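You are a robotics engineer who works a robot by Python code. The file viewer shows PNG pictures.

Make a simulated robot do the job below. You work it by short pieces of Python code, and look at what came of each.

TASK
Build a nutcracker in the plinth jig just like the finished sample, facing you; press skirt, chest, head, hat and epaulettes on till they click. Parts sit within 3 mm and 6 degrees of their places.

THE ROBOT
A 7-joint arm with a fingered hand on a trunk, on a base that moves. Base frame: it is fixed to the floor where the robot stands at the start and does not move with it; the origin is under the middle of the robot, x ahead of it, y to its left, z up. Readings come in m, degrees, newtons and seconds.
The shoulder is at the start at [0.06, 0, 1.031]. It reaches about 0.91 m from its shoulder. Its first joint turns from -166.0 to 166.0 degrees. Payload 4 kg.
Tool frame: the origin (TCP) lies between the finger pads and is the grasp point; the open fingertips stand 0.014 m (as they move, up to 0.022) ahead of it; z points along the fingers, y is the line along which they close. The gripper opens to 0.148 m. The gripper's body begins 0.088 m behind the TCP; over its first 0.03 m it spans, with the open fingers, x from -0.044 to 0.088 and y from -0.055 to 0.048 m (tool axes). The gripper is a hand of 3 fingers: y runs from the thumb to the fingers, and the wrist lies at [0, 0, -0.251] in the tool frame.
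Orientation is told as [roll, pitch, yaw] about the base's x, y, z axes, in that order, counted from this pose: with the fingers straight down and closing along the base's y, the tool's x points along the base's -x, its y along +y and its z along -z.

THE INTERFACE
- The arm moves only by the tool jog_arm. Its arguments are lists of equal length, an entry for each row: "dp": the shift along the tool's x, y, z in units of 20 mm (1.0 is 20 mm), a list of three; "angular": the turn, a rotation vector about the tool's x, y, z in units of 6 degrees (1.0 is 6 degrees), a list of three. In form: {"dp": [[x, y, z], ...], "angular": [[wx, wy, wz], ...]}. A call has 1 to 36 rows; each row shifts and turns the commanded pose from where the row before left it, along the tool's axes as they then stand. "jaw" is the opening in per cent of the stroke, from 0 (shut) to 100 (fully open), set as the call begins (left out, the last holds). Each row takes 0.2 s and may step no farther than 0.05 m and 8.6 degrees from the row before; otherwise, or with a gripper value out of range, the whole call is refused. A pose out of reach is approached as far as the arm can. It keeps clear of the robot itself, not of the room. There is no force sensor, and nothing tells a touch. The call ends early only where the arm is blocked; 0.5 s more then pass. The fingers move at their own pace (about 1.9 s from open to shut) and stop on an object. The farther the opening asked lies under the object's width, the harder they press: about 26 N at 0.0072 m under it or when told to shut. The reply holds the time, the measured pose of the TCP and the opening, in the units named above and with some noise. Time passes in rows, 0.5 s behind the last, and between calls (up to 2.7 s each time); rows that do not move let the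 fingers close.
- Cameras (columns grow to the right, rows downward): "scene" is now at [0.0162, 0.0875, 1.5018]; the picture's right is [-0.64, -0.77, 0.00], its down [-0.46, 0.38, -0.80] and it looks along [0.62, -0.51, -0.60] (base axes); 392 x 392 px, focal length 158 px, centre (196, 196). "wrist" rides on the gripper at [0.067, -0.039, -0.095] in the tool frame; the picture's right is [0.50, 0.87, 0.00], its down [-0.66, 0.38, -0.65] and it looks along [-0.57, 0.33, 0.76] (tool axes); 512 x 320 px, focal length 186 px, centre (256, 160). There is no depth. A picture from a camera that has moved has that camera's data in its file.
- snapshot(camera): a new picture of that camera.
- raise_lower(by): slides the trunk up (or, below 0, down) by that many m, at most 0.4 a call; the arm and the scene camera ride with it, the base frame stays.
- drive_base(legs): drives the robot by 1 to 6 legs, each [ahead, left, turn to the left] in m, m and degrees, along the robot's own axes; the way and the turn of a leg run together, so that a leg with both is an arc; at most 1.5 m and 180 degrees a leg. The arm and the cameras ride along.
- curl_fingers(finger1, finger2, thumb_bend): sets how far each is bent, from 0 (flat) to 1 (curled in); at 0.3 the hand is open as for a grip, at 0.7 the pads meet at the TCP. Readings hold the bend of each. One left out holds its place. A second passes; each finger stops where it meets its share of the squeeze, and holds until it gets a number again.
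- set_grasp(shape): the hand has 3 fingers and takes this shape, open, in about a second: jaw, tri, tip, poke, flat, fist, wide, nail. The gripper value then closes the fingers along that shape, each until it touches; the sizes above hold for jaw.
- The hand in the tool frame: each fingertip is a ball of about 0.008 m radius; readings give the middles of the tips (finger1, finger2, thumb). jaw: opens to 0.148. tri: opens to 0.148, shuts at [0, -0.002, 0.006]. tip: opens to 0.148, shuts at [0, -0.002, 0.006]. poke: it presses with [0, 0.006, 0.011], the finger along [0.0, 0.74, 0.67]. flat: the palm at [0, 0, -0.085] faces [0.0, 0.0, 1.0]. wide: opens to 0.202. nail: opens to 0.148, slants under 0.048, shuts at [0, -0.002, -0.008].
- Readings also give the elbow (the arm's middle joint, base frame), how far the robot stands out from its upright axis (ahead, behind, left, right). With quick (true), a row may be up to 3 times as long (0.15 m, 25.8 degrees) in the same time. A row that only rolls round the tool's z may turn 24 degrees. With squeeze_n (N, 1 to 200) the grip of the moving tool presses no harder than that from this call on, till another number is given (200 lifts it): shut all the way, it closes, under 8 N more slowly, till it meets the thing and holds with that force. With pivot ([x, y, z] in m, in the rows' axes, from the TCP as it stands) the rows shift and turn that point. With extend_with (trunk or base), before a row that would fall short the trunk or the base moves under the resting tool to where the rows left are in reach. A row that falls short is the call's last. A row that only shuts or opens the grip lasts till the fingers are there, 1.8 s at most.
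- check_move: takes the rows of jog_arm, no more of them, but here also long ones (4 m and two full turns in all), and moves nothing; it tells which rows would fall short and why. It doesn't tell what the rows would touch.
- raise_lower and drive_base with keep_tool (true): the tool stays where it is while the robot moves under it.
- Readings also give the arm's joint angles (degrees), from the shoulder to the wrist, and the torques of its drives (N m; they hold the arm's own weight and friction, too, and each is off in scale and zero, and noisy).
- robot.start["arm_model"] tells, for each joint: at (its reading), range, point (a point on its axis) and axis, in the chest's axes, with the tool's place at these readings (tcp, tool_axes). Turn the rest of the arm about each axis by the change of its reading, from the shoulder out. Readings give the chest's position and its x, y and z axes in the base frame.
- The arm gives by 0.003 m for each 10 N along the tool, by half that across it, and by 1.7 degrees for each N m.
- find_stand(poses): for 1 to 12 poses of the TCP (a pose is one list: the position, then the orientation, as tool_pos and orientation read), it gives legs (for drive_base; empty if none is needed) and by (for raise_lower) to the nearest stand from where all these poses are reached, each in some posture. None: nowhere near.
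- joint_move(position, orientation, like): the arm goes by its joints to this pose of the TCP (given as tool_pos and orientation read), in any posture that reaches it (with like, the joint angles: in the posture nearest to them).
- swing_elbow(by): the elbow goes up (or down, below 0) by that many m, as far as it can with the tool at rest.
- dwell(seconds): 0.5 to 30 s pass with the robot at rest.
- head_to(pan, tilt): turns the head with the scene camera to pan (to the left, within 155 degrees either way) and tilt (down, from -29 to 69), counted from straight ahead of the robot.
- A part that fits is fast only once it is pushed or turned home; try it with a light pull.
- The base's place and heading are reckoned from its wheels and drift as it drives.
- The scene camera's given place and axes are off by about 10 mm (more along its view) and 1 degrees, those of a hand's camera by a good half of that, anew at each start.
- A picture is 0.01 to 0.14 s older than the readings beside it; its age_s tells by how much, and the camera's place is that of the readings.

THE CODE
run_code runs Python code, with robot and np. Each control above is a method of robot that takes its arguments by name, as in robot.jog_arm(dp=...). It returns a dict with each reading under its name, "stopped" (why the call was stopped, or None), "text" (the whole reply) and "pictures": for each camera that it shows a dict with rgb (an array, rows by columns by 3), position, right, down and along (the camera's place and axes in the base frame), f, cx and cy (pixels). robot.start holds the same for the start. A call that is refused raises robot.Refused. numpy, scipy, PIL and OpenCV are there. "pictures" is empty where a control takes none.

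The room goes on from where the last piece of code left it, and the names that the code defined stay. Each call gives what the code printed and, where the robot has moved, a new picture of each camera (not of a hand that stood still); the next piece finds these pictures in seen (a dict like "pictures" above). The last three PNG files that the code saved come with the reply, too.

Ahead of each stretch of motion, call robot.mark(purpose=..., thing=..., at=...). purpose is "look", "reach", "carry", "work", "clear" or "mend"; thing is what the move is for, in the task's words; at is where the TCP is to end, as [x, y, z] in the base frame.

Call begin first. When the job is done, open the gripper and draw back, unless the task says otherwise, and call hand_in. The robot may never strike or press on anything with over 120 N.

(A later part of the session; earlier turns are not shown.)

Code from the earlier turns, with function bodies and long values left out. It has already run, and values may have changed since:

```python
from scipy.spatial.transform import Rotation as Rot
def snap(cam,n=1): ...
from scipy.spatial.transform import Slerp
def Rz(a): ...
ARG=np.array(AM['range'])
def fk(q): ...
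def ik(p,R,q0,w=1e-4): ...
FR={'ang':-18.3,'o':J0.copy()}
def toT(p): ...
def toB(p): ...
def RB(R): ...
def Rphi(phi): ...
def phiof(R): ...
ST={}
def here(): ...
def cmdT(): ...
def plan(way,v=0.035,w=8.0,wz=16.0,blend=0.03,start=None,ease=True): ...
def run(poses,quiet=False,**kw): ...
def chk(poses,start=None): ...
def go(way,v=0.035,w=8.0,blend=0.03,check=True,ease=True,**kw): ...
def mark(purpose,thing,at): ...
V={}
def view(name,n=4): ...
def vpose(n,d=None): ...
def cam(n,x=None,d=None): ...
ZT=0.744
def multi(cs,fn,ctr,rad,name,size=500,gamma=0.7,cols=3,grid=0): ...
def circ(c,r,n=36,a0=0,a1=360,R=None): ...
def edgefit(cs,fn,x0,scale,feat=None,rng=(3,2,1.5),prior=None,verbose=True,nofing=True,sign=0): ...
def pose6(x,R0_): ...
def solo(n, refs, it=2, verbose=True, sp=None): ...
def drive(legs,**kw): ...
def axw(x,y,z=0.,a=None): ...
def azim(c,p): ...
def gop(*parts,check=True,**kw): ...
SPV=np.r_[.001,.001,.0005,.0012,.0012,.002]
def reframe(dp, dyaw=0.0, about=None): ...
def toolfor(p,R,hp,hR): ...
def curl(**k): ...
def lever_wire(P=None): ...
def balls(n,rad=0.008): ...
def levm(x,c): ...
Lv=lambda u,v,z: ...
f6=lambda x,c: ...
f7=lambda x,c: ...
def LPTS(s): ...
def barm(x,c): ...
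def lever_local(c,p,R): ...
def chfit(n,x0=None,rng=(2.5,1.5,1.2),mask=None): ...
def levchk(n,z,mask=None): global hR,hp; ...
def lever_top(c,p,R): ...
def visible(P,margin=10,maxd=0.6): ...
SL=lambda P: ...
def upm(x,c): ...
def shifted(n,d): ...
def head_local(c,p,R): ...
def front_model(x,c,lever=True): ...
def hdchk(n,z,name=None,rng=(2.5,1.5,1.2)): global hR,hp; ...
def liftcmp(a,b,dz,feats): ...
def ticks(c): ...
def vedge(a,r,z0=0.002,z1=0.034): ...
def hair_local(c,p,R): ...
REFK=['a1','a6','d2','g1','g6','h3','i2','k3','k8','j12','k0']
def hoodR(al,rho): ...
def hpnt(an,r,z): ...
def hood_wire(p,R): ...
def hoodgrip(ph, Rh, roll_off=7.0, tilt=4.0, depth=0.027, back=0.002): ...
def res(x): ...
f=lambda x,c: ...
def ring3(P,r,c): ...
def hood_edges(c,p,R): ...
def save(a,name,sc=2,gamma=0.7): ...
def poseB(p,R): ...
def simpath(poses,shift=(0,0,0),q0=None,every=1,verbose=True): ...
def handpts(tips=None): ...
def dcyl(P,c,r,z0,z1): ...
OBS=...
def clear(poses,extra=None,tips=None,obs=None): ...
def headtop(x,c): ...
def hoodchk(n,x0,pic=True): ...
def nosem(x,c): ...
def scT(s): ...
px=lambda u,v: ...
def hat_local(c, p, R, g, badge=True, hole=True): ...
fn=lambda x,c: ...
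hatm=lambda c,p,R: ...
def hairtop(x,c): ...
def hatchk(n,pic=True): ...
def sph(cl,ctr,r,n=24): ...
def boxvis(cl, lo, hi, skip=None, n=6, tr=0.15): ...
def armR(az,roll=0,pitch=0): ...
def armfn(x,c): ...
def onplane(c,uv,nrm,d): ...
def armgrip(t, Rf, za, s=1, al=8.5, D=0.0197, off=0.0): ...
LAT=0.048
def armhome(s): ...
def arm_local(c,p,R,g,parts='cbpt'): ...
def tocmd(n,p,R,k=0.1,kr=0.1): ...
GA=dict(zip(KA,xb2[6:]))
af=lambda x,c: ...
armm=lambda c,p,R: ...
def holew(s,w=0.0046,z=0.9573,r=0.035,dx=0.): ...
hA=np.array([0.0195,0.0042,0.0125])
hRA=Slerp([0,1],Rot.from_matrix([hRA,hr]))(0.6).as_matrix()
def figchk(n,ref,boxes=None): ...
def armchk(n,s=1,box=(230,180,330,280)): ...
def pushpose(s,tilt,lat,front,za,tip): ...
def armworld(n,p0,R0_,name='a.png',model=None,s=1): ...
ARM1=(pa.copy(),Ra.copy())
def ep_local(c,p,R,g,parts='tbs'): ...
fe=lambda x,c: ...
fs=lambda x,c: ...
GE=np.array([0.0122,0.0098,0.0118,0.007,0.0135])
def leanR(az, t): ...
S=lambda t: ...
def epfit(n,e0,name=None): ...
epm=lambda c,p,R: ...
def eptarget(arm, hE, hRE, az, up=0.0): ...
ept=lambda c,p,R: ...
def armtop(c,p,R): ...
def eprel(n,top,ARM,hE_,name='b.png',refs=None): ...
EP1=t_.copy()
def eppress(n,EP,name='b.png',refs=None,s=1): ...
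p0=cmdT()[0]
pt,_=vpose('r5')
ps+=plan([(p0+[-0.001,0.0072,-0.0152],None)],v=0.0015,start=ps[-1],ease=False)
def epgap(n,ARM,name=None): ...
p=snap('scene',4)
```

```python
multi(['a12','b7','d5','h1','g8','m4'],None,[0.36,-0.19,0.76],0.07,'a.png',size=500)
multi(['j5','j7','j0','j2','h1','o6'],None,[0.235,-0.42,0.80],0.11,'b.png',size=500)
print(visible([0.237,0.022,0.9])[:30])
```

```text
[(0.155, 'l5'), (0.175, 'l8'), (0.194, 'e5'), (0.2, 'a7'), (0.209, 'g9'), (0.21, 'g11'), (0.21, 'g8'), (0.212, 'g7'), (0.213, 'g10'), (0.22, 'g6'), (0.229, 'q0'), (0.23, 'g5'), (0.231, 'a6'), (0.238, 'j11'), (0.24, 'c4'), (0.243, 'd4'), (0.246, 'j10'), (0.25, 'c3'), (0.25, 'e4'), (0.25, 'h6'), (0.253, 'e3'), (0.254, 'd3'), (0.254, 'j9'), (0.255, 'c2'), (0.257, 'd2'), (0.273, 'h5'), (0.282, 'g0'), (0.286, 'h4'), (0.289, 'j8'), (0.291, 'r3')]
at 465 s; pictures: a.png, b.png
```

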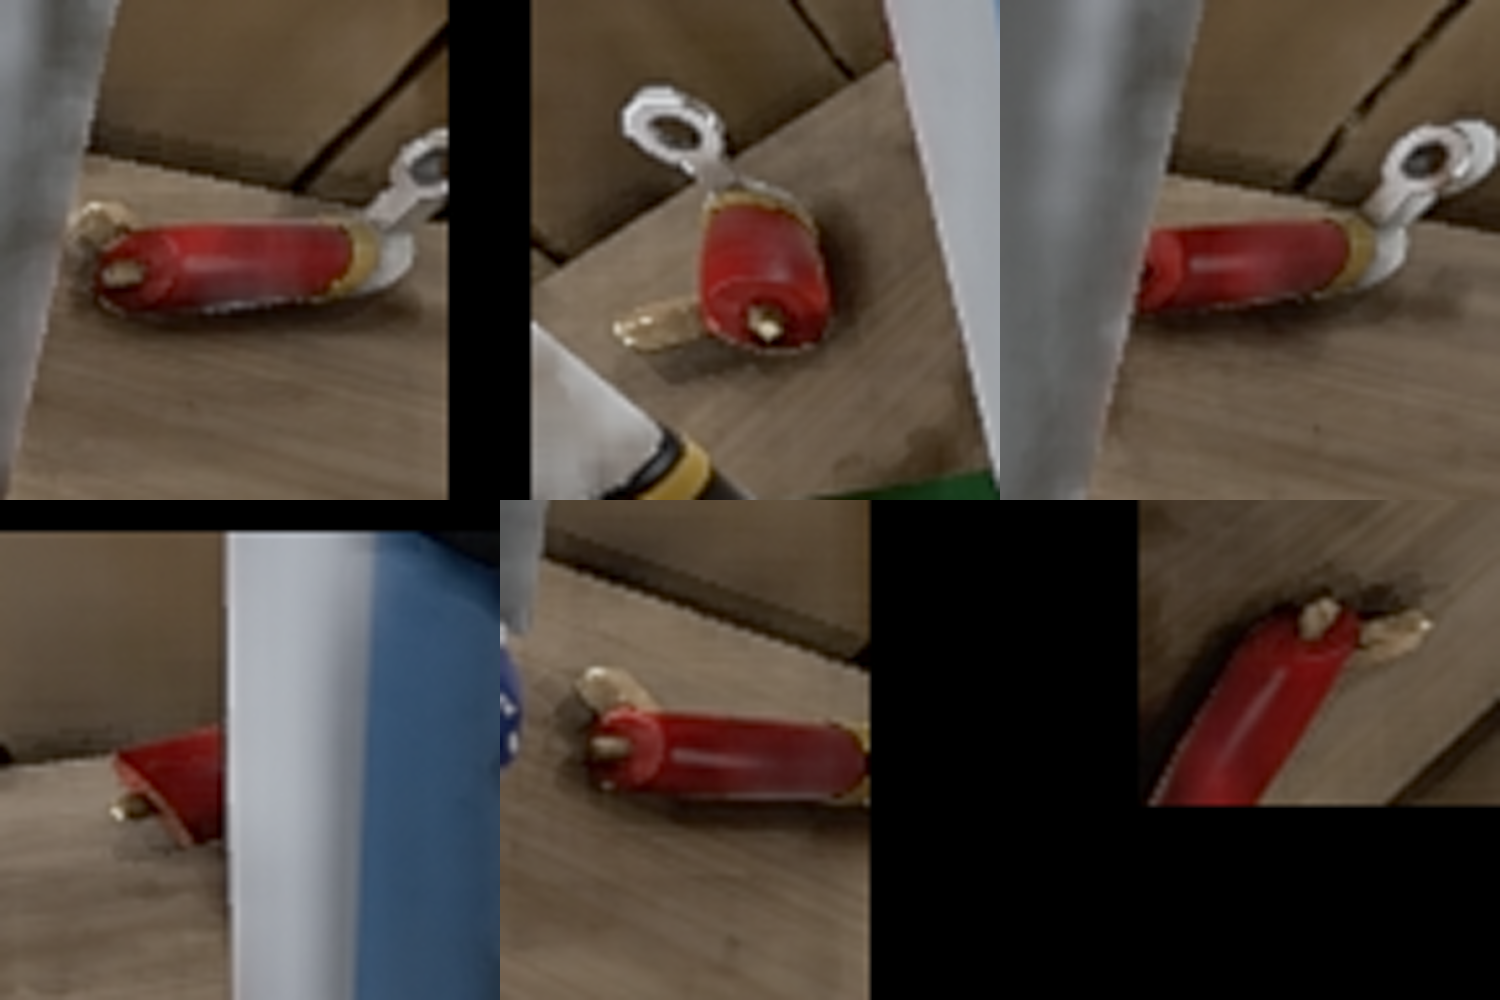

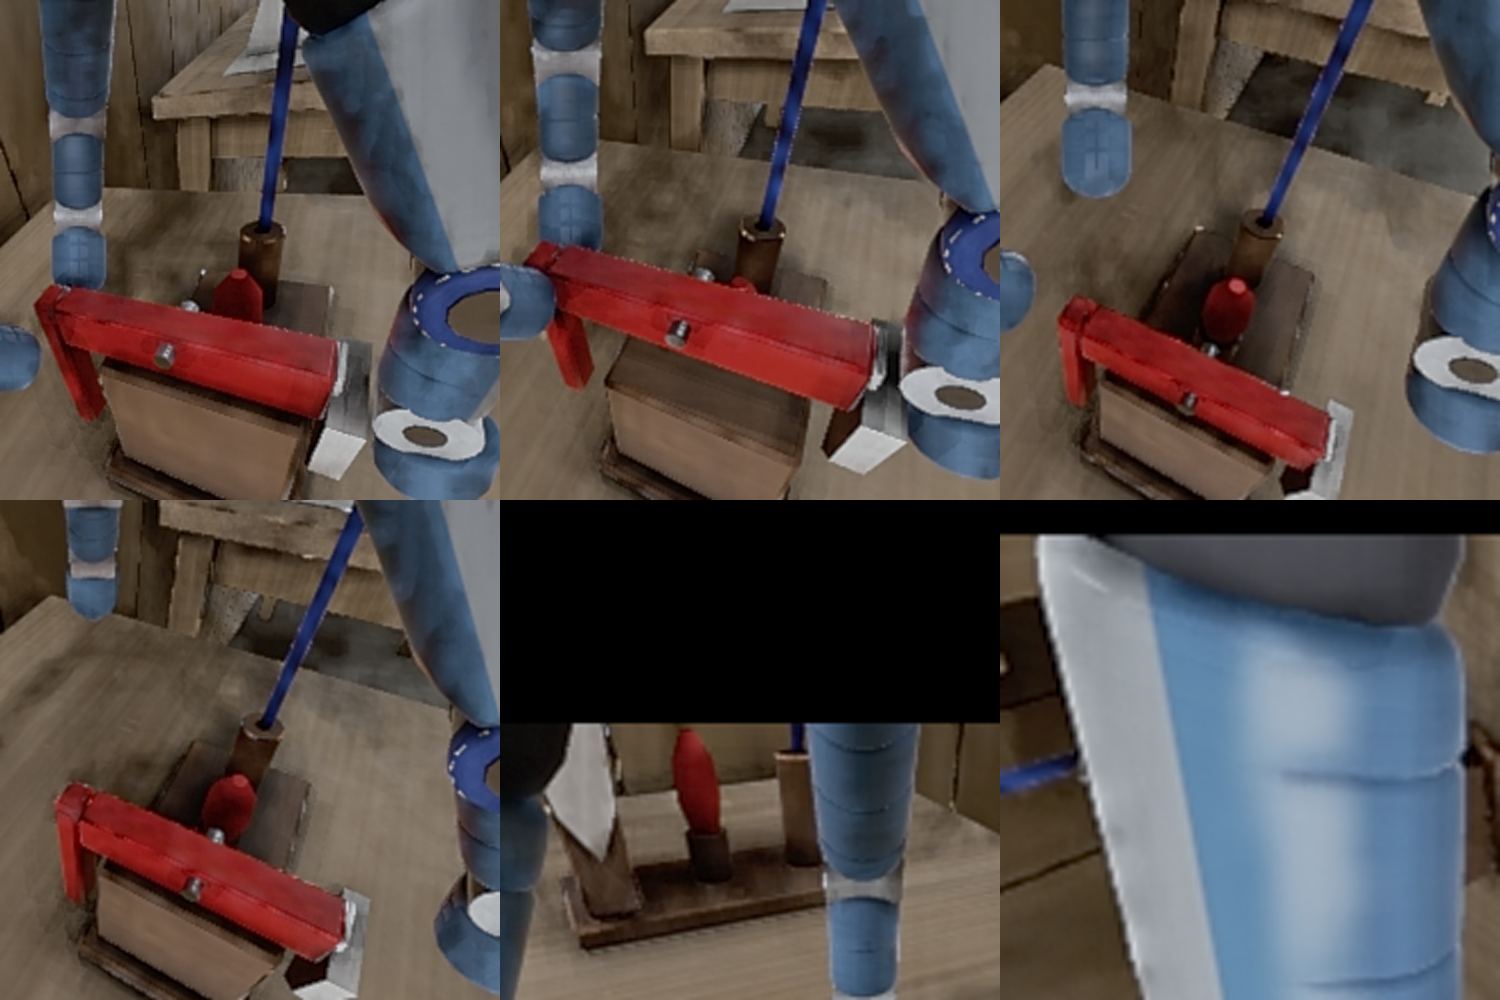

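```python
R2_0=armR(125,180); p2_0=np.array([0.383,-0.2247,ZT+0.0118])+R2_0[:,2]*0.0555
def ringl(c,p,R,gr,parts='io'):
    # ring: centre (0,-gr[0]), z from gr[1] to gr[2], radii gr[3] (outer), gr[4] (inner)
    cl={'position':R.T@(c['position']-p)}; top=cl['position'][2]>gr[2]; z=gr[2] if top else gr[1]; out=[]
    if 'o' in parts: out+=[circ([0,-gr[0],z],gr[3],20,130,410)]
    if 'i' in parts: out+=[circ([0,-gr[0],z],gr[4],14,0,335)]
    return [q@R.T+p for q in out]
GR=np.array([0.0265,-0.060,-0.052,0.009,0.0045])
vs=['a12','a11','b7','d5','g8','m4']
x=edgefit(vs,lambda x,c:arm_local(c,*pose6(x,R2_0),GA,'cbpt'),np.r_[p2_0,0,0,0],(.003,.003,.0005,6,6,3),rng=(3,2,1.2))
p2,R2=pose6(x,R2_0); print(p2,R2)
multi(vs,lambda c:arm_local(c,p2,R2,GA,'cbpt')+ringl(c,p2,R2,GR),[0.36,-0.19,0.76],0.07,'a.png',size=500)
multi(['l5','l8','e5','a7','g9','q0'],None,[0.245,0.024,0.91],0.11,'b.png',size=500)
```

```text
fit [ 0.3523 -0.1771  0.7537 -0.014   1.8554  1.104 ] sd [0.0003 0.0001 0.0001 0.1676 0.2991 0.1362] rms 0.65
[ 0.3524 -0.1771  0.7537] [[ 0.8075 -0.0324 -0.589 ]
 [ 0.5892 -0.0006  0.808 ]
 [-0.0265 -0.9995  0.0186]]
at 465 s; pictures: a.png, b.png
```

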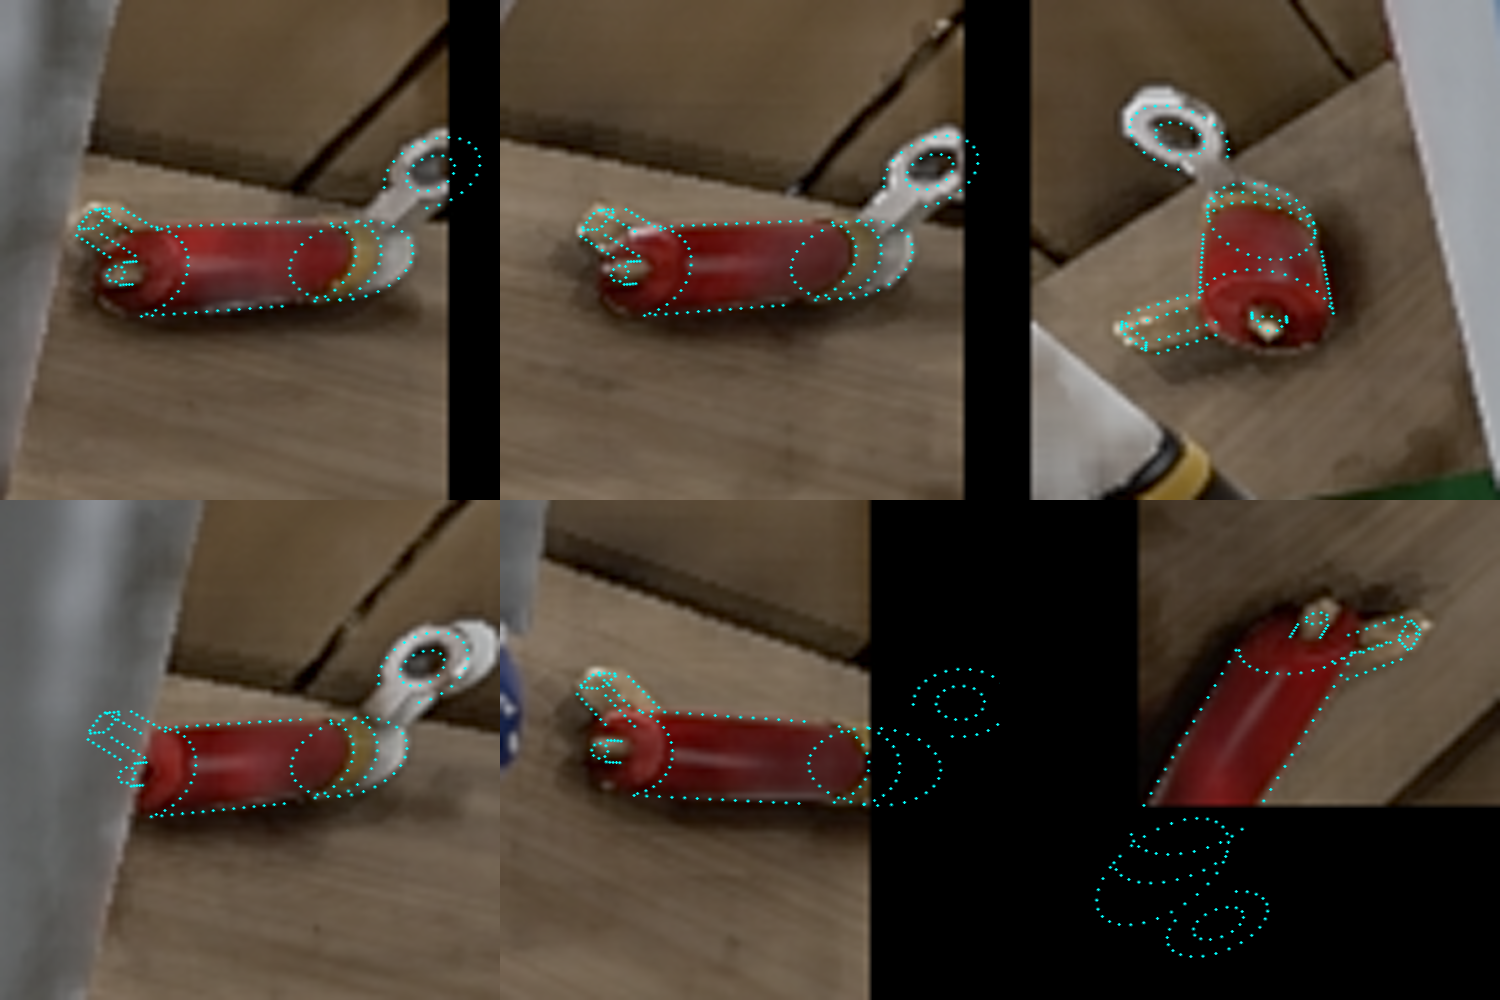

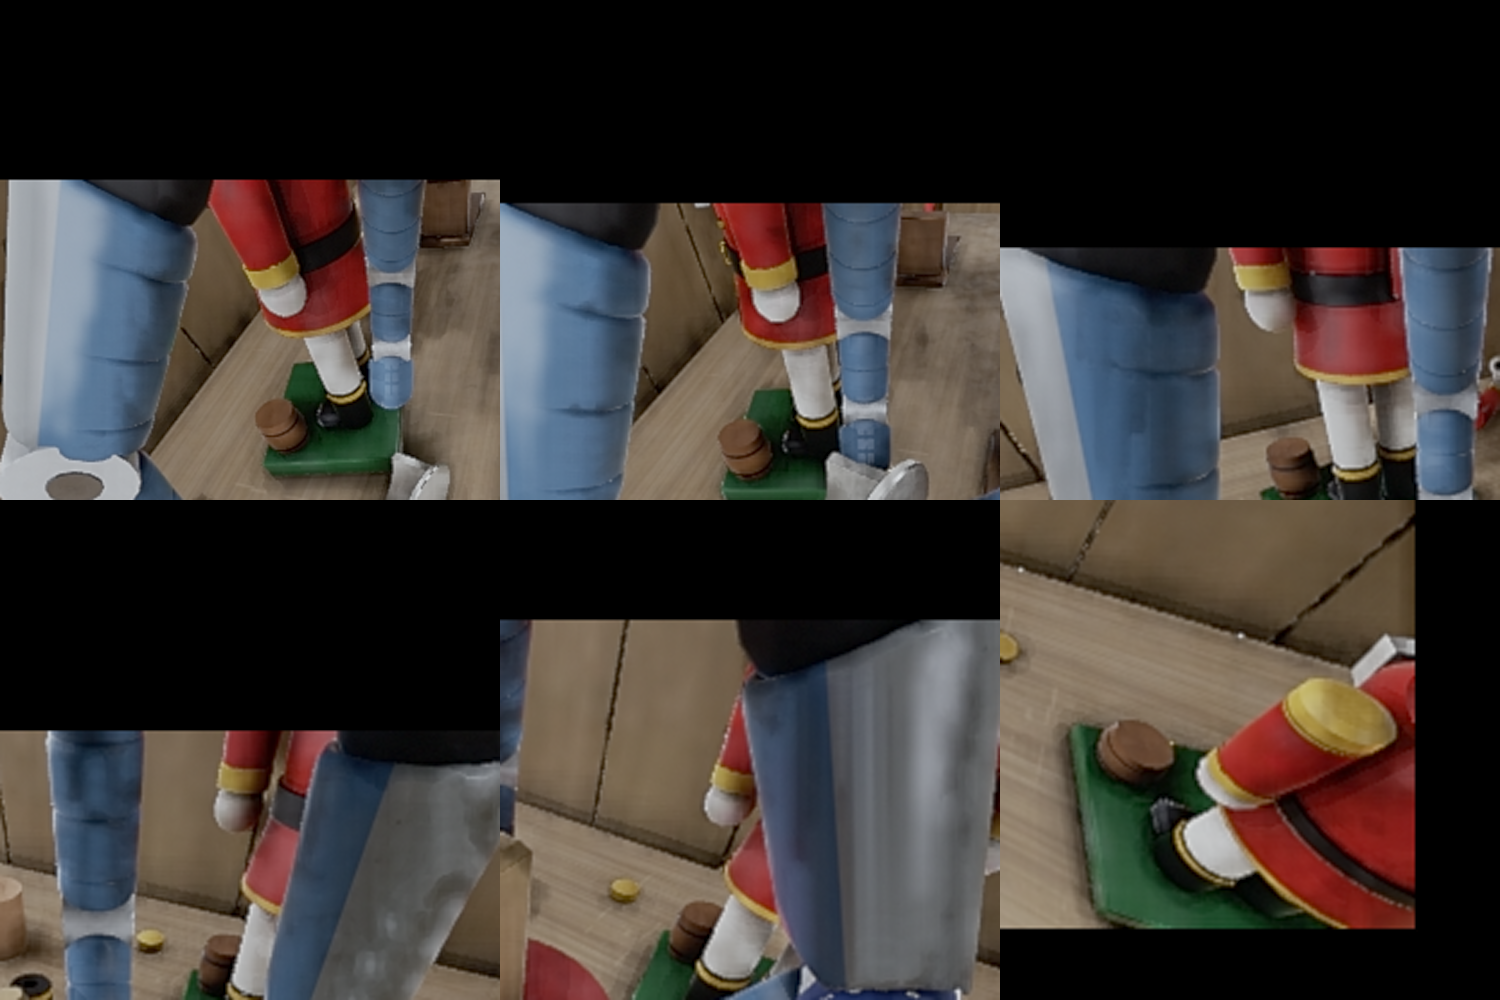

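```python
print([ (n,np.round(V[n]['d'][:3]*1e3,1).tolist(),np.round(vpose(n)[0],3).tolist()) for n in V if n[0] in 'op' and 'd' in V[n]])
print(hA,hRA,LAT,ARG)
```

```text
[('o0', [0.9, 1.4, 0.7], [0.081, 0.498, 0.804]), ('o1', [0.3, 0.3, -0.4], [0.096, 0.499, 0.773]), ('o2', [0.5, 0.1, 0.6], [0.099, 0.503, 0.762]), ('o6', [-1.7, 0.5, 1.0], [0.046, -0.05, 0.938]), ('o7', [-0.5, 0.7, 1.6], [0.045, -0.043, 0.937]), ('o8', [-1.0, 0.1, 1.5], [0.044, -0.035, 0.938]), ('o9', [-0.9, -0.1, 1.4], [0.044, -0.035, 0.938]), ('o10', [-0.9, 1.5, 1.5], [0.036, -0.032, 0.925]), ('o11', [-0.7, 1.0, 0.5], [0.02, -0.054, 0.936]), ('p0', [-2.2, -0.6, 1.1], [0.044, 0.183, 0.796]), ('p1', [-2.1, -0.6, 1.0], [0.044, 0.183, 0.797]), ('p2', [-1.9, -0.0, 0.0], [0.045, 0.178, 0.757]), ('p3', [-1.9, -0.0, 0.0], [0.045, 0.179, 0.755]), ('p4', [-2.0, 0.2, 0.2], [0.044, 0.179, 0.756]), ('p5', [-2.7, 0.8, 0.4], [0.044, 0.179, 0.755]), ('p6', [-2.6, 0.9, -0.4], [0.045, 0.178, 0.756]), ('p9', [-2.0, 1.2, 0.1], [0.057, -0.062, 1.0])]
[0.0195 0.0042 0.0125] [[-0.0002  0.01    0.9999]
 [-0.9459 -0.3245  0.003 ]
 [ 0.3245 -0.9458  0.0095]] 0.048 [[-164.  164.]
 [ -84.  118.]
 [-147.  147.]
 [   2.  147.]
 [-164.  164.]
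 [-115.  115.]
 [-172.  172.]]
at 465 s; pictures: none, as the robot has not moved
```

```python
gp,gR=armgrip(23,0.029,-0.0195,s=-1,al=9)
R2n=armR(126.1,180); p2n=np.r_[p2[:2],ZT+0.0118]
PK=(p2n+R2n@gp,R2n@gR); print('pick',PK[0],phiof(PK[1]),PK[1][:,2])
M_=np.diag([-1,1,1.]); hB=M_@hA; hRB=M_@hRA@np.diag([1,-1,1.]); print(hB,hRB,np.linalg.det(hRB))
pH2,RH2=armhome(-1); INS=toolfor(pH2,RH2,hB,hRB); print('ins',INS[0],INS[1], 'wrist',INS[0]-0.251*INS[1][:,2])
EPK=(np.array([0.355,0.105,ZT]),leanR(150,4.5)); EPP=(axw(0,0.0475,0.975),leanR(90.7,23))
PLK=(np.array([0.235,-0.394,0.79]),Rphi(-90)); PLP=(np.array([0.057,0.017,1.11]),Rphi(-90))
for nm,S in (('arm',[PK,INS]),('arm+ep',[PK,INS,EPK,EPP]),('all',[PK,INS,EPK,EPP,PLK,PLP])):
    r=robot.find_stand(poses=[poseB(*s_) for s_ in S]); print(nm,{k:v for k,v in r.items() if k in('legs','by')}, r['text'][:200])
```

```text
pick [ 0.357  -0.1978  0.7622] 156.1 [ 0.3157  0.2302 -0.9205]
[-0.0195  0.0042  0.0125] [[ 0.0002  0.01   -0.9999]
 [-0.9459  0.3245  0.003 ]
 [ 0.3245  0.9458  0.0095]] 1.0000000000000009
ins [0.0435 0.065  0.9377] [[ 0.01    0.3129  0.9497]
 [-0.0001  0.9498 -0.3129]
 [-0.9999  0.003   0.0095]] wrist [-0.1949  0.1436  0.9353]
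arm {'legs': [[0.0, -0.375, 0.0]], 'by': 0.0} legs: [[0.0, -0.375, 0.0]]
by: 0.0
arm+ep {'legs': [[0.075, -0.3, 0.0]], 'by': -0.3} legs: [[0.075, -0.3, 0.0]]
by: -0.3
all {'legs': [[0.075, -0.375, 0.0], [0.0, 0.0, -15.0]], 'by': 0.0} legs: [[0.075, -0.375, 0.0], [0.0, 0.0, -15.0]]
by: 0.0
at 465 s; pictures: scene, wrist
```

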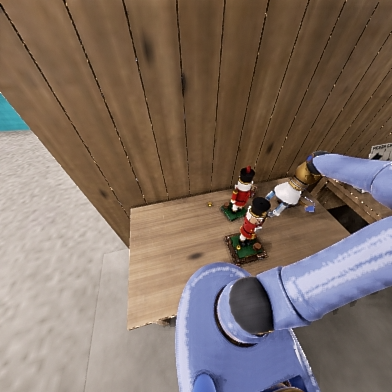

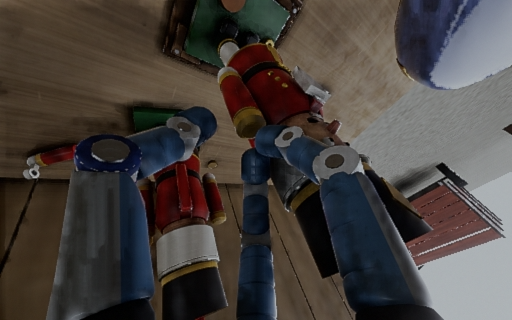

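```python
def ringway(sgn):
    A_=(np.array([0.08,-0.11,1.09]),leanR(-89.3,12))
    B_=(PK[0]-0.07*PK[1][:,2],PK[1])
    return A_,B_
def lerpway(p0,p1,R0_,R1_,phis):
    # intermediate way points with given phi values (for turns over 180 deg)
    out=[]; n=len(phis)+1
    for i,ph in enumerate(phis):
        t=(i+1)/n; z=R0_[:,2]*(1-t)+R1_[:,2]*t; z/=np.linalg.norm(z); Rv=Rphi(ph); v_=np.cross(Rv[:,2],z)
        out.append((p0+(p1-p0)*t,Rot.from_rotvec(v_/max(np.linalg.norm(v_),1e-9)*np.arcsin(np.linalg.norm(v_))).as_matrix()@Rv))
    return out+[(p1,R1_)]
def emul(shift,sgn,verbose=False):
    shift=np.array(shift); A_,B_=ringway(sgn); A2=(A_[0]+shift,A_[1])
    w1=lerpway(A2[0],B_[0],A2[1],B_[1],[93] if sgn>0 else [-47,-125])+[PK,(PK[0]+[0,0,0.06],PK[1])]
    T_p=np.array([0.07,0.0,1.15]); 
    w2=lerpway(w1[-1][0],np.array([0.13,-0.16,1.12]),PK[1],Rphi(80 if sgn>0 else -80),[] )+[(T_p,Rphi(30 if sgn>0 else -20))]
    Rm=Slerp([0,1],Rot.from_matrix([Rphi(11),INS[1]]))
    w3=[(np.array([0.03,0.15,1.12]),Rm(0.3).as_matrix()),(INS[0]+[0,0.085,0.05],Rm(0.8).as_matrix()),(INS[0]+[0,0.05,0],INS[1]),INS]
    W_=[A_]+[(p-shift,R) for p,R in w1+w2+w3]
    t=chk(W_); return t,W_
for sh in ([0,-0.28,0],[0,-0.31,0],[0,-0.35,0],[0,-0.31,-0.15],[0.04,-0.31,-0.15]):
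    for sgn in (1,-1):
        t,W_=emul(sh,sgn); print(sh,sgn,len(W_),t[:420].replace('\n',' | '))
```

```text
[0, -0.28, 0] 1 11 would fall short: row 3, 4, 5, 6, 11 (row 3: joint 2, 7 at its end (1 is at the shoulder); short by 0.069 m and 22.0 degrees; the last pose is in reach with the trunk moved by -0.35 m; with extend_with the robot looks for a place from which the rows are in reach)
[0, -0.28, 0] -1 12 would fall short: row 10, 12 (row 10: the arm would meet the robot's body; short by 0.042 m and 15.0 degrees; the last pose is in reach with the trunk moved by -0.35 m; with extend_with the robot looks for a place from which the rows are in reach)
[0, -0.31, 0] 1 11 would fall short: row 3, 4, 5, 6 (row 3: joint 2, 7 at its end (1 is at the shoulder); short by 0.051 m and 17.0 degrees; another posture of the arm reaches the last pose; with extend_with the robot looks for a place from which the rows are in reach)
[0, -0.31, 0] -1 12 would fall short: row 10 (row 10: the arm would meet the robot's body; short by 0.072 m and 25.0 degrees; another posture of the arm reaches the last pose; with extend_with the robot looks for a place from which the rows are in reach)
[0, -0.35, 0] 1 11 would fall short: row 3, 4, 5, 9 (row 3: joint 2, 7 at its end (1 is at the shoulder); short by 0.032 m and 10.0 degrees; another posture of the arm reaches the last pose; with extend_with the robot looks for a place from which the rows are in reach)
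[0, -0.35, 0] -1 12 would fall short: row 10 (row 10: the arm would meet the robot's body; short by 0.105 m and 36.0 degrees; another posture of the arm reaches the last pose; with extend_with the robot looks for a place from which the rows are in reach)
[0, -0.31, -0.15] 1 11 would fall short: row 3, 4, 5, 6, 11 (row 3: joint 2, 7 at its end (1 is at the shoulder); short by 0.042 m and 16.0 degrees; the last pose is in reach with the trunk moved by -0.1 m; with extend_with the robot looks for a place from which the rows are in reach)
[0, -0.31, -0.15] -1 12 would fall short: row 12 (row 12: joint 4 at its end (1 is at the shoulder); short by 0.007 m and 0.0 degrees; the last pose is in reach with the trunk moved by -0.1 m; with extend_with the robot looks for a place from which the rows are in reach)
[0.04, -0.31, -0.15] 1 11 would fall short: row 3, 4, 5, 11 (row 3: joint 2, 7 at its end (1 is at the shoulder); short by 0.031 m and 13.0 degrees; the last pose is in reach with the trunk moved by -0.1 m; with extend_with the robot looks for a place from which the rows are in reach)
[0.04, -0.31, -0.15] -1 12 would fall short: row 12 (row 12: joint 4 at its end (1 is at the shoulder); short by 0.008 m and 0.0 degrees; the last pose is in reach with the trunk moved by -0.1 m; with extend_with the robot looks for a place from which the rows are in reach)
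at 465 s; pictures: scene, wrist
```

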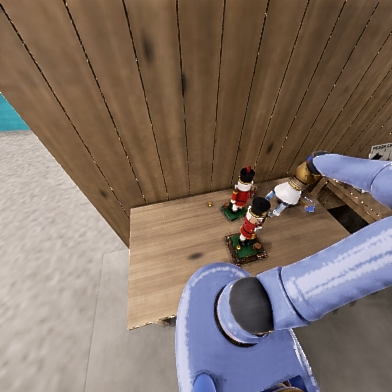

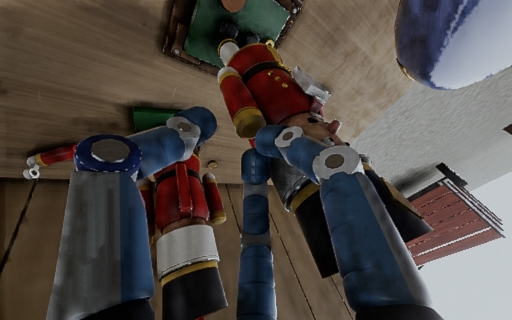

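```python
print(np.round(fk(np.zeros(7))[2],3),np.round(fk(np.zeros(7))[0],3))
def sols(p,R,shift,N=120,seed=0):
    ch=np.array(ST['r']['chest position']); A=np.array(ST['r']['chest axes']).T; ch=ch+Rz(FR['ang'])@np.array(shift,float)
    rs=np.random.RandomState(seed); out=[]
    for k in range(N):
        q0=rs.uniform(ARG[:,0],ARG[:,1]); q,e=ik(A.T@(toB(p)-ch),A.T@RB(R),q0,w=1e-5)
        if e<1e-4:
            pts=fk(q)[2]; out.append((q,toT(ch+A@pts[3]),toT(ch+A@pts[1])))
    return out
for sh in ([0,-0.35,0],[0,-0.35,-0.15]):
    S=sols(*INS,sh,N=60); print(sh,len(S))
    S.sort(key=lambda s:s[1][0])
    for q,e,s_ in S[::2]: print(np.round(q).astype(int),'elbow-sh',np.round(e-s_,2),'margin',round(float(np.minimum(q-ARG[:,0],ARG[:,1]-q).min())))
```

```text
[[ 0.06   0.    -0.162]
 [ 0.06   0.     0.   ]
 [ 0.06  -0.     0.101]
 [ 0.097 -0.     0.337]
 [ 0.06  -0.     0.44 ]
 [ 0.06   0.     0.66 ]
 [ 0.06  -0.     0.73 ]] [ 0.06  -0.     0.911]
[0, -0.35, 0] 23
[-152  106  -62  131 -164  -35 -163] elbow-sh [-0.27  0.17 -0.11] margin 0
[-158  117  -66  131   36   40   -1] elbow-sh [-0.26  0.14 -0.17] margin 1
[ 42 -84 130 131 -32  39  63] elbow-sh [-0.23  0.24  0.01] margin 0
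[ 43 -83 131 131 -34  40  64] elbow-sh [-0.23  0.25  0.02] margin 1
[ 45 -80 133 131 -39  42  69] elbow-sh [-0.22  0.26  0.03] margin 4
[-128   74  -41  131  -50   49   79] elbow-sh [-0.19  0.27  0.07] margin 16
[ 56 -71 142 131 126 -52 -98] elbow-sh [-0.17  0.28  0.08] margin 5
[ 59 -69 146 131 -58  56  85] elbow-sh [-0.15  0.29  0.09] margin 1
[-93  59  -9 131 106 -81 -83] elbow-sh [-0.02  0.31  0.14] margin 16
[-84  58   0 131 103 -89 -81] elbow-sh [0.03 0.3  0.15] margin 16
[ -60   62   23  131   94 -110  -77] elbow-sh [0.14 0.28 0.13] margin 5
[-57  64  26 131 -87 113 103] elbow-sh [0.16 0.28 0.12] margin 2
[0, -0.35, -0.15] 25
[ 29 -84  99 141 -15  31  21] elbow-sh [-0.28  0.19  0.03] margin 0
[ 29 -84  99 141 -16  31  22] elbow-sh [-0.28  0.19  0.03] margin 0
[-152  117  -95  141 -135  -41  142] elbow-sh [-0.25  0.17 -0.15] margin 1
[-152  118  -95  141   45   41  -38] elbow-sh [-0.25  0.17 -0.15] margin 0
[ 33 -67 107 141 -43  40  48] elbow-sh [-0.25  0.2   0.12] margin 6
[ 40 -51 117 141 -59  54  63] elbow-sh [-0.19  0.2   0.2 ] margin 6
[-121   35  -41  141  -70   73   73] elbow-sh [-0.09  0.2   0.26] margin 6
[ -80   28    4  141  102  -95 -101] elbow-sh [0.03 0.19 0.28] margin 6
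[-65  29  21 141 -80 103  81] elbow-sh [0.07 0.18 0.28] margin 6
[-55  32  31 141 -82 108  82] elbow-sh [0.1  0.18 0.27] margin 6
[ 127  -32 -147  141   98 -109  -98] elbow-sh [0.11 0.18 0.27] margin 0
[ -45   36   42  141   97 -115  -97] elbow-sh [0.13 0.17 0.26] margin 0
[ 135  -36 -138  141  -83  115   83] elbow-sh [0.13 0.17 0.26] margin 0
at 465 s; pictures: none, as the robot has not moved
```

```python
def leanphi(phi,z):
    z=np.array(z,float)/np.linalg.norm(z); Rv=Rphi(phi); v_=np.cross(Rv[:,2],z); n=np.linalg.norm(v_)
    return Rot.from_rotvec(v_/max(n,1e-9)*np.arctan2(n,Rv[:,2]@z)).as_matrix()@Rv
p0,R0c=cmdT()
A_=(np.array([0.085,-0.12,1.078]),leanphi(-15,[0,0.17,-1]))
way=[(p0+[0,-0.03,0.025],None),A_]
ps=plan(way,v=0.025,w=8,blend=0.02); clear(ps[::1]); print(len(ps),chk(ps))
mark('reach','ring arm',PK[0])
run(ps)
print(ST['r']['elbow'],toT(ST['r']['elbow']))
```

```text
body (0.039, 0, [-0.008, 0.004, 0.006])
   head (0.0249, 0, [0.008, 0.004, 0.005])
   beard (0.055, 0, [0.008, 0.004, 0.005])
   handle (0.0551, 0, [-0.008, 0.004, 0.006])
   sample (0.094, 0, [-0.036, 0.018, -0.035])
   sample top (0.1069, 0, [-0.036, 0.018, -0.035])
   hat (0.0246, 0, [0.022, 0.012, -0.012])
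   arm1 (0.0287, 0, [-0.008, 0.004, 0.006])
   jig (0.2191, 0, [0.0, -0.036, 0.006])
9 every row is in reach
t 467.8 T [ 0.0858 -0.1152  1.0734] rpy [  7.4   7.3 -44.2] phi -14.2 err mm [ 0.8  4.8 -4.6] deg [ 0.73 -0.03  0.35] w 0.0257 stop None
  q [-91.8, -32.3, -125.6, 89.0, -17.8, 77.9, -77.0] tau [-0.18, 17.63, 2.42, -5.72, 0.21, 0.1, 0.0] bend [0.7, 0.69, 0.55]
[0.3217, -0.3696, 1.3887] [-0.1838  0.0132  1.3887]
at 468 s; pictures: scene, wrist
```

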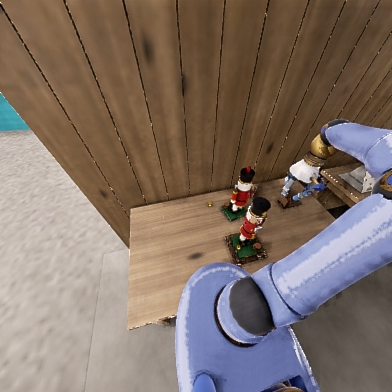

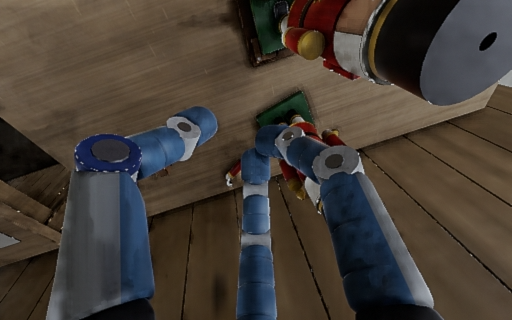

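```python
view('r8'); REFJ=REFK+['n5','n10','o6','o11','p9']
solo('r8',REFJ,sp=SPV*3)
r=drive([[0,-0.335,0]],keep_tool=True); print(r['stopped'], toT(r['elbow']))
view('r9'); solo('r9',REFJ+['r8'],sp=np.r_[.01,.01,.001,.002,.002,.02])
```

```text
r8 mount [ 0.068  -0.0383 -0.0959] [-37.12 -21.24  57.33] | vs cmd [ 0.0691 -0.0362 -0.0909] [-37.33 -20.4   57.27]
r8 matches [('a1', 81), ('a6', 42), ('d2', 46), ('g6', 28), ('h3', 27), ('i2', 78), ('k3', 81), ('k8', 78), ('j12', 101), ('k0', 35), ('n5', 87), ('n10', 104), ('o6', 39), ('o11', 30), ('p9', 67)] d [-1.98  0.93  0.72] [-0.04  0.01 -0.3 ] rms 0.11 pose [ 0.0837 -0.1138  1.0747]
t 475.1 T [ 0.0866 -0.1182  1.0737] rpy [  7.6   7.1 -44. ] phi -14.0 err mm [0. 0. 0.] deg [0. 0. 0.] w 0.0257 stop None
  q [-93.7, 17.9, -111.1, 124.9, 28.8, 67.8, -76.1] tau [-0.06, -2.77, -1.52, -6.1, 0.12, 0.21, -0.05] bend [0.7, 0.69, 0.55]
  chest [-0.2783 -0.1339  1.1132] heading 0.82
None [-0.1893 -0.0424  1.4375]
r9 mount [ 0.0664 -0.0387 -0.0961] [-36.88 -21.51  57.29] | vs cmd [ 0.0664 -0.0387 -0.0961] [-36.88 -21.51  57.29]
r9 matches [('a1', 77), ('a6', 41), ('d2', 48), ('g6', 28), ('h3', 27), ('i2', 80), ('k3', 83), ('k8', 81), ('j12', 100), ('k0', 36), ('n5', 86), ('n10', 101), ('o6', 39), ('o11', 33), ('p9', 67), ('r8', 204)] d [-3.32 -0.8   0.32] [-0.04  0.09 -0.59] rms 0.1 pose [ 0.0835 -0.1194  1.0745]
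at 475 s; pictures: scene, wrist
```

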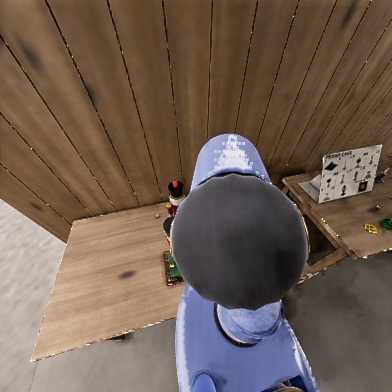

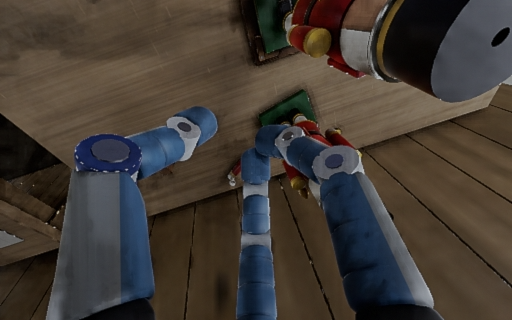

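```python
reframe([-0.0033,-0.0008],-0.3)
OBS['wall']=(np.array([1.45,-0.2]),1.0,0.5,2.0); OBS['staff']=(np.array([0.235,-0.46]),0.008,0.74,1.02); OBS['rack']=(np.array([0.235,-0.34]),0.035,0.74,0.81)
p0,R0c=cmdT()
B_=(PK[0]-0.045*PK[1][:,2],PK[1])
way=[(np.array([0.17,-0.19,1.02]),leanphi(-80,[0.1,0.18,-1])),(np.array([0.28,-0.225,0.92]),leanphi(-150,[0.25,0.22,-1])),B_]
ps=plan(way,v=0.03,w=8.3,blend=0.03); clear(ps); print(len(ps),chk(ps+[PK]))
_=simpath(ps+[PK],every=4)
```

```text
body (0.1234, 0, [0.008, 0.004, 0.005])
   head (0.0908, 0, [0.022, 0.012, -0.012])
   beard (0.1424, 0, [0.022, 0.012, -0.012])
   handle (0.1315, 0, [0.008, 0.004, 0.005])
   sample (0.0703, 14, [0.0, -0.057, -0.035])
   sample top (0.0745, 10, [0.067, -0.039, -0.105])
   hat (0.0681, 0, [0.036, 0.019, -0.035])
   arm1 (0.1082, 0, [0.008, 0.004, 0.005])
   jig (0.2236, 24, [-0.036, 0.018, -0.035])
   wall (0.0518, 24, [0.067, -0.039, -0.105])
   staff (0.136, 22, [0.0, 0.0, -0.245])
   rack (0.0818, 24, [0.0, 0.04, -0.098])
25 every row is in reach
0 [ 0.089 -0.124  1.07 ] [ -90   17 -108  125   29   66  -72] e 0.0 elbow [-0.188 -0.044  1.439] wrist [ 0.087 -0.17   1.317]
4 [ 0.132 -0.159  1.044] [-60  25 -87 121  41  66 -55] e 0.0 elbow [-0.119 -0.023  1.417] wrist [ 0.118 -0.207  1.289]
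8 [ 0.176 -0.191  1.014] [-45  37 -80 116  53  69 -35] e 0.0 elbow [-0.05  -0.009  1.378] wrist [ 0.15  -0.237  1.26 ]
12 [ 0.226 -0.208  0.969] [-34  48 -73 110  67  71 -10] e 0.0 elbow [ 0.009 -0.016  1.332] wrist [ 0.185 -0.262  1.211]
16 [ 0.276 -0.223  0.922] [-26  55 -66 104  77  68  19] e 0.0 elbow [ 0.048 -0.033  1.293] wrist [ 0.218 -0.276  1.16 ]
20 [ 0.315 -0.216  0.856] [-21  62 -57  98  86  63  48] e 0.0 elbow [ 0.076 -0.048  1.252] wrist [ 0.245 -0.274  1.089]
24 [ 0.343 -0.208  0.804] [-18  68 -50  92  91  57  71] e 0.0 elbow [ 0.092 -0.059  1.218] wrist [ 0.264 -0.266  1.034]
25 [ 0.357 -0.198  0.762] [-16  73 -47  87  94  55  71] e 0.0 elbow [ 0.102 -0.062  1.186] wrist [ 0.278 -0.256  0.993]
at 475 s; pictures: scene, wrist
```

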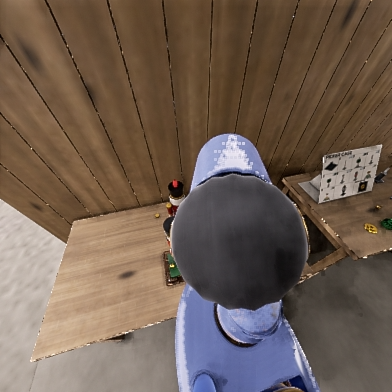

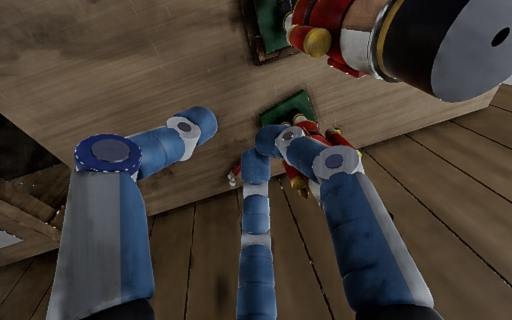

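```python
run(ps[:13]); print('elbow',toT(ST['r']['elbow']))
_=simpath(ps[13:]+[PK],every=4)
```

```text
t 478.1 T [ 0.2263 -0.2092  0.9671] rpy [  -5.3   14.6 -146.4] phi -116.4 err mm [ 0.3 -1.4 -2. ] deg [ 0.08  0.37 -0.17] w 0.0257 stop None
  q [-32.1, 45.2, -69.6, 109.7, 64.3, 68.6, -8.7] tau [-0.31, -17.36, -3.71, -4.22, 0.33, 0.2, -0.04] bend [0.7, 0.69, 0.55]
elbow [ 0.0084 -0.0261  1.3401]
0 [ 0.239 -0.212  0.958] [-30  47 -68 109  67  68  -2] e 0.0 elbow [ 0.015 -0.03   1.333] wrist [ 0.193 -0.266  1.198]
4 [ 0.287 -0.223  0.907] [-23  55 -61 102  77  64  27] e 0.0 elbow [ 0.052 -0.046  1.293] wrist [ 0.226 -0.277  1.144]
8 [ 0.324 -0.213  0.838] [-19  63 -53  96  87  60  55] e 0.0 elbow [ 0.081 -0.056  1.246] wrist [ 0.251 -0.271  1.071]
12 [ 0.357 -0.198  0.762] [-15  72 -45  87  93  53  71] e 0.0 elbow [ 0.102 -0.068  1.191] wrist [ 0.278 -0.256  0.993]
at 478 s; pictures: scene, wrist
```

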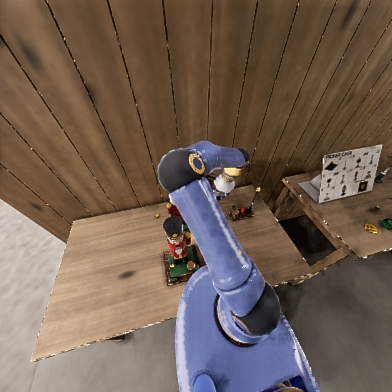

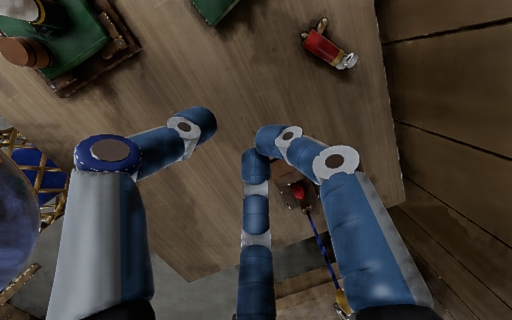

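```python
view('s0',6); REFR=['j0','j2','h0','i0','h1','a12','b7','d5','r8','k3','n5']
solo('s0',REFR,sp=SPV*3)
run(ps[13:]); print('elbow',toT(ST['r']['elbow']))
curl(finger1=0.59,finger2=0.59,thumb_bend=0.56)
view('s1',6); solo('s1',REFR+['s0'],sp=SPV*3)
save(V['s0']['rgb'],'a.png',2); save(V['s1']['rgb'],'b.png',2)
```

```text
s0 mount [ 0.0689 -0.0383 -0.0954] [-37.01 -21.23  57.29] | vs cmd [ 0.0685 -0.0361 -0.0935] [-36.91 -21.64  57.41]
s0 matches [('j0', 28), ('j2', 26), ('h0', 42), ('i0', 69), ('h1', 29), ('a12', 23), ('b7', 16), ('d5', 27), ('r8', 106), ('k3', 53), ('n5', 54)] d [-1.14 -0.62  0.52] [ 0.08  0.08 -0.31] rms 0.13 pose [ 0.2261 -0.2096  0.968 ]
t 480.8 T [ 0.3428 -0.2102  0.8034] rpy [-22.8   0.  126.3] phi 156.3 err mm [-0.  -2.  -0.2] deg [-0.12  0.16  0.23] w 0.0257 stop None
  q [-19.4, 70.1, -53.9, 92.5, 93.8, 60.3, 70.6] tau [-0.49, -24.43, -4.07, -2.69, 0.46, 0.1, -0.06] bend [0.7, 0.69, 0.55]
elbow [ 0.0905 -0.0498  1.2085]
t 481.7 T [ 0.3427 -0.2101  0.8038] rpy [-22.8   0.1 126.4] phi 156.4 err mm [-0.1 -1.9  0.2] deg [-0.2   0.1   0.33] w 0.0374 stop None
  q [-19.4, 70.0, -53.9, 92.6, 93.8, 60.3, 70.4] tau [-0.17, -23.61, -4.08, -2.99, 0.37, 0.21, -0.05] bend [0.6, 0.6, 0.56]
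  tips [[0.0213, 0.0126, 0.0063], [-0.022, 0.0136, 0.006], [-0.0002, -0.0338, 0.0065]] R [24.7 25.9 33.8]
s1 mount [ 0.067  -0.0399 -0.0941] [-36.89 -21.33  57.46] | vs cmd [ 0.0683 -0.0397 -0.0945] [-37.14 -21.14  57.17]
s1 matches [('i0', 11), ('a12', 12), ('b7', 6), ('d5', 15), ('r8', 26), ('k3', 19), ('n5', 20), ('s0', 21)] d [-1.34 -0.34  0.71] [-0.07 -0.16 -0.31] rms 0.29 pose [ 0.342  -0.2099  0.8043]
at 482 s; pictures: scene, wrist, a.png, b.png
```

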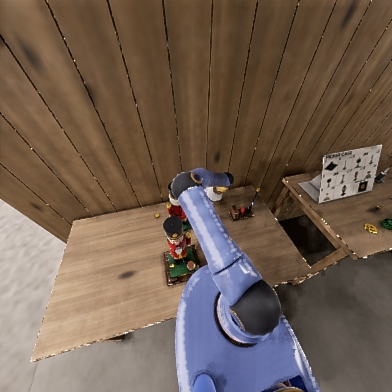

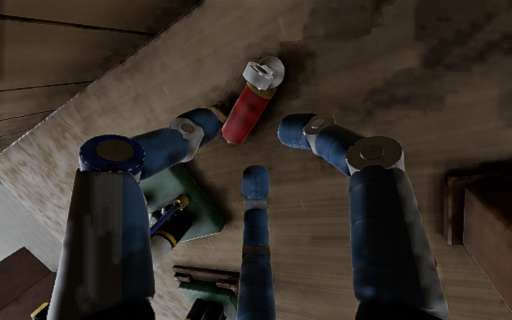

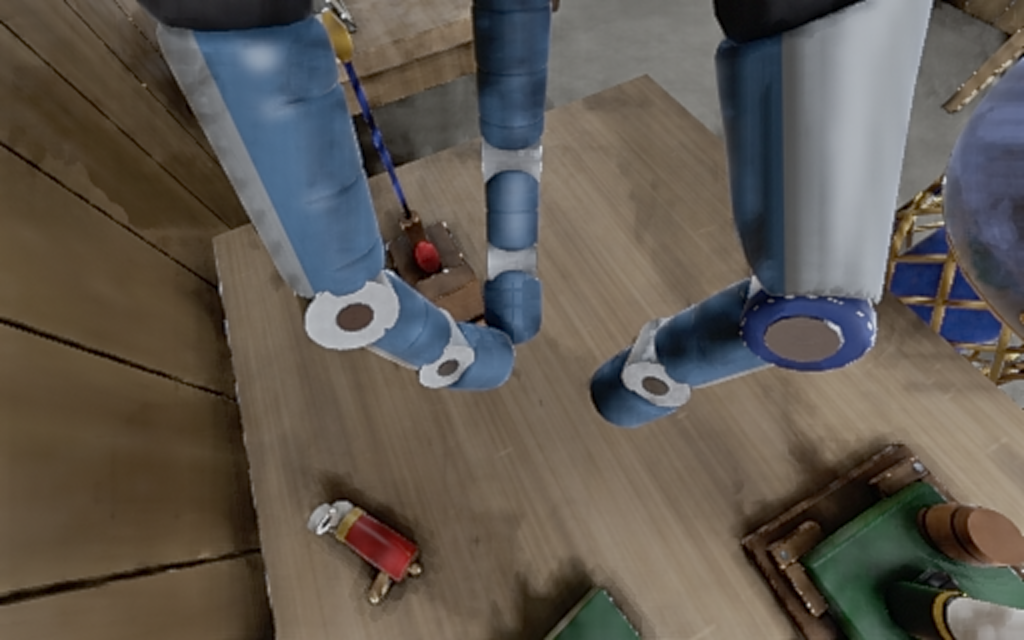

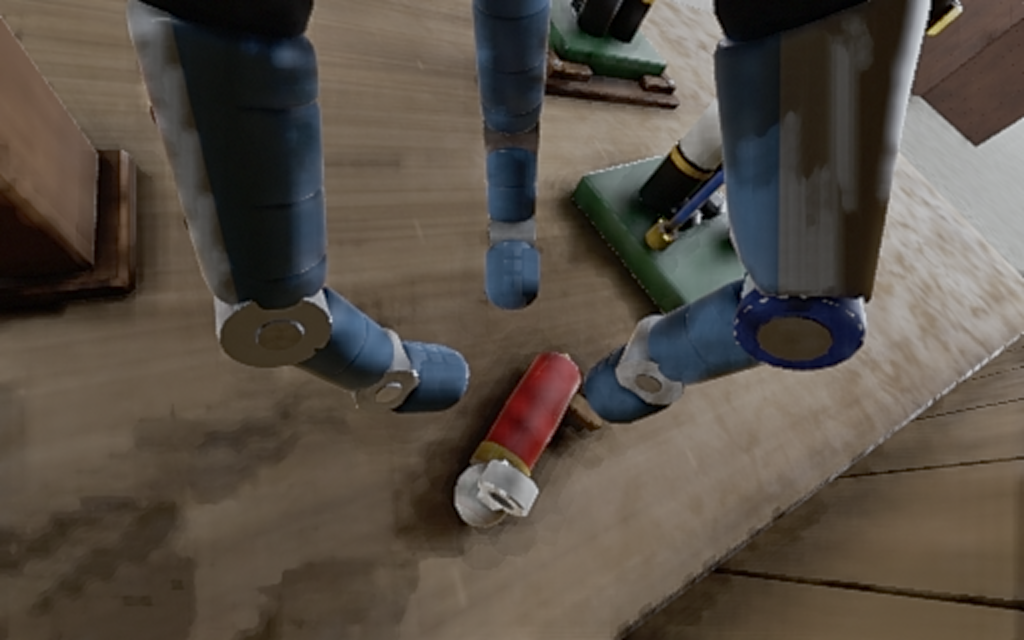

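```python
def ringm(c,p,R,gr):
    cl={'position':R.T@(c['position']-p)}; top=cl['position'][2]>gr[2]; bot=cl['position'][2]<gr[1]; out=[]
    a=azim(cl,[0,-gr[0]])
    for z,vis in ((gr[2],top),(gr[1],bot)):
        if vis: out+=[circ([0,-gr[0],z],gr[3],20,130,410),circ([0,-gr[0],z],gr[4],14,0,335)]
        else: out+=[circ([0,-gr[0],z],gr[3],12,a-70,a+70)]
    return [q@R.T+p for q in out]
x=edgefit(['s1'],lambda x,c:arm_local(c,*pose6(x,R2),GA,'cbp'),np.r_[p2,0,0,0],(.002,.002,.0003,2,2,2),rng=(3,2,1.2)); p2b,R2b=pose6(x,R2)
vs=['s0','s1','b7','a11','d5']
x=edgefit(vs,lambda x,c:ringm(c,*pose6(np.r_[p2b,x[5]*R2b[:,2]],R2b),x[:5]),np.r_[0.0275,-0.060,-0.051,0.0095,0.0048,0],(.002,.002,.002,.001,.001,3),rng=(2.5,1.5,1.2)); GR=x[:5]
R2c=pose6(np.r_[p2b,x[5]*R2b[:,2]],R2b)[1]
multi(vs,lambda c:arm_local(c,p2b,R2c,GA,'cbp')+ringm(c,p2b,R2c,GR),[0.37,-0.2,0.762],0.055,'a.png',size=500,gamma=0.55)
multi(['s1'],None,[0.37,-0.2,0.762],0.05,'b.png',size=900,gamma=0.55)
print(p2b,R2c)
```

```text
fit [ 0.3531 -0.1762  0.7536 -0.658  -2.827  -0.7686] sd [0.0001 0.0001 0.0002 0.4911 0.7859 0.132 ] rms 0.62
fit [ 0.027  -0.0599 -0.0513  0.0089  0.0046  0.1404] sd [0.0001 0.0001 0.0001 0.0001 0.0001 0.1478] rms 0.53
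[ 0.3531 -0.1762  0.7536] [[ 0.8159  0.0149 -0.578 ]
 [ 0.5782 -0.0134  0.8158]
 [ 0.0044 -0.9998 -0.0195]]
at 482 s; pictures: a.png, b.png
```

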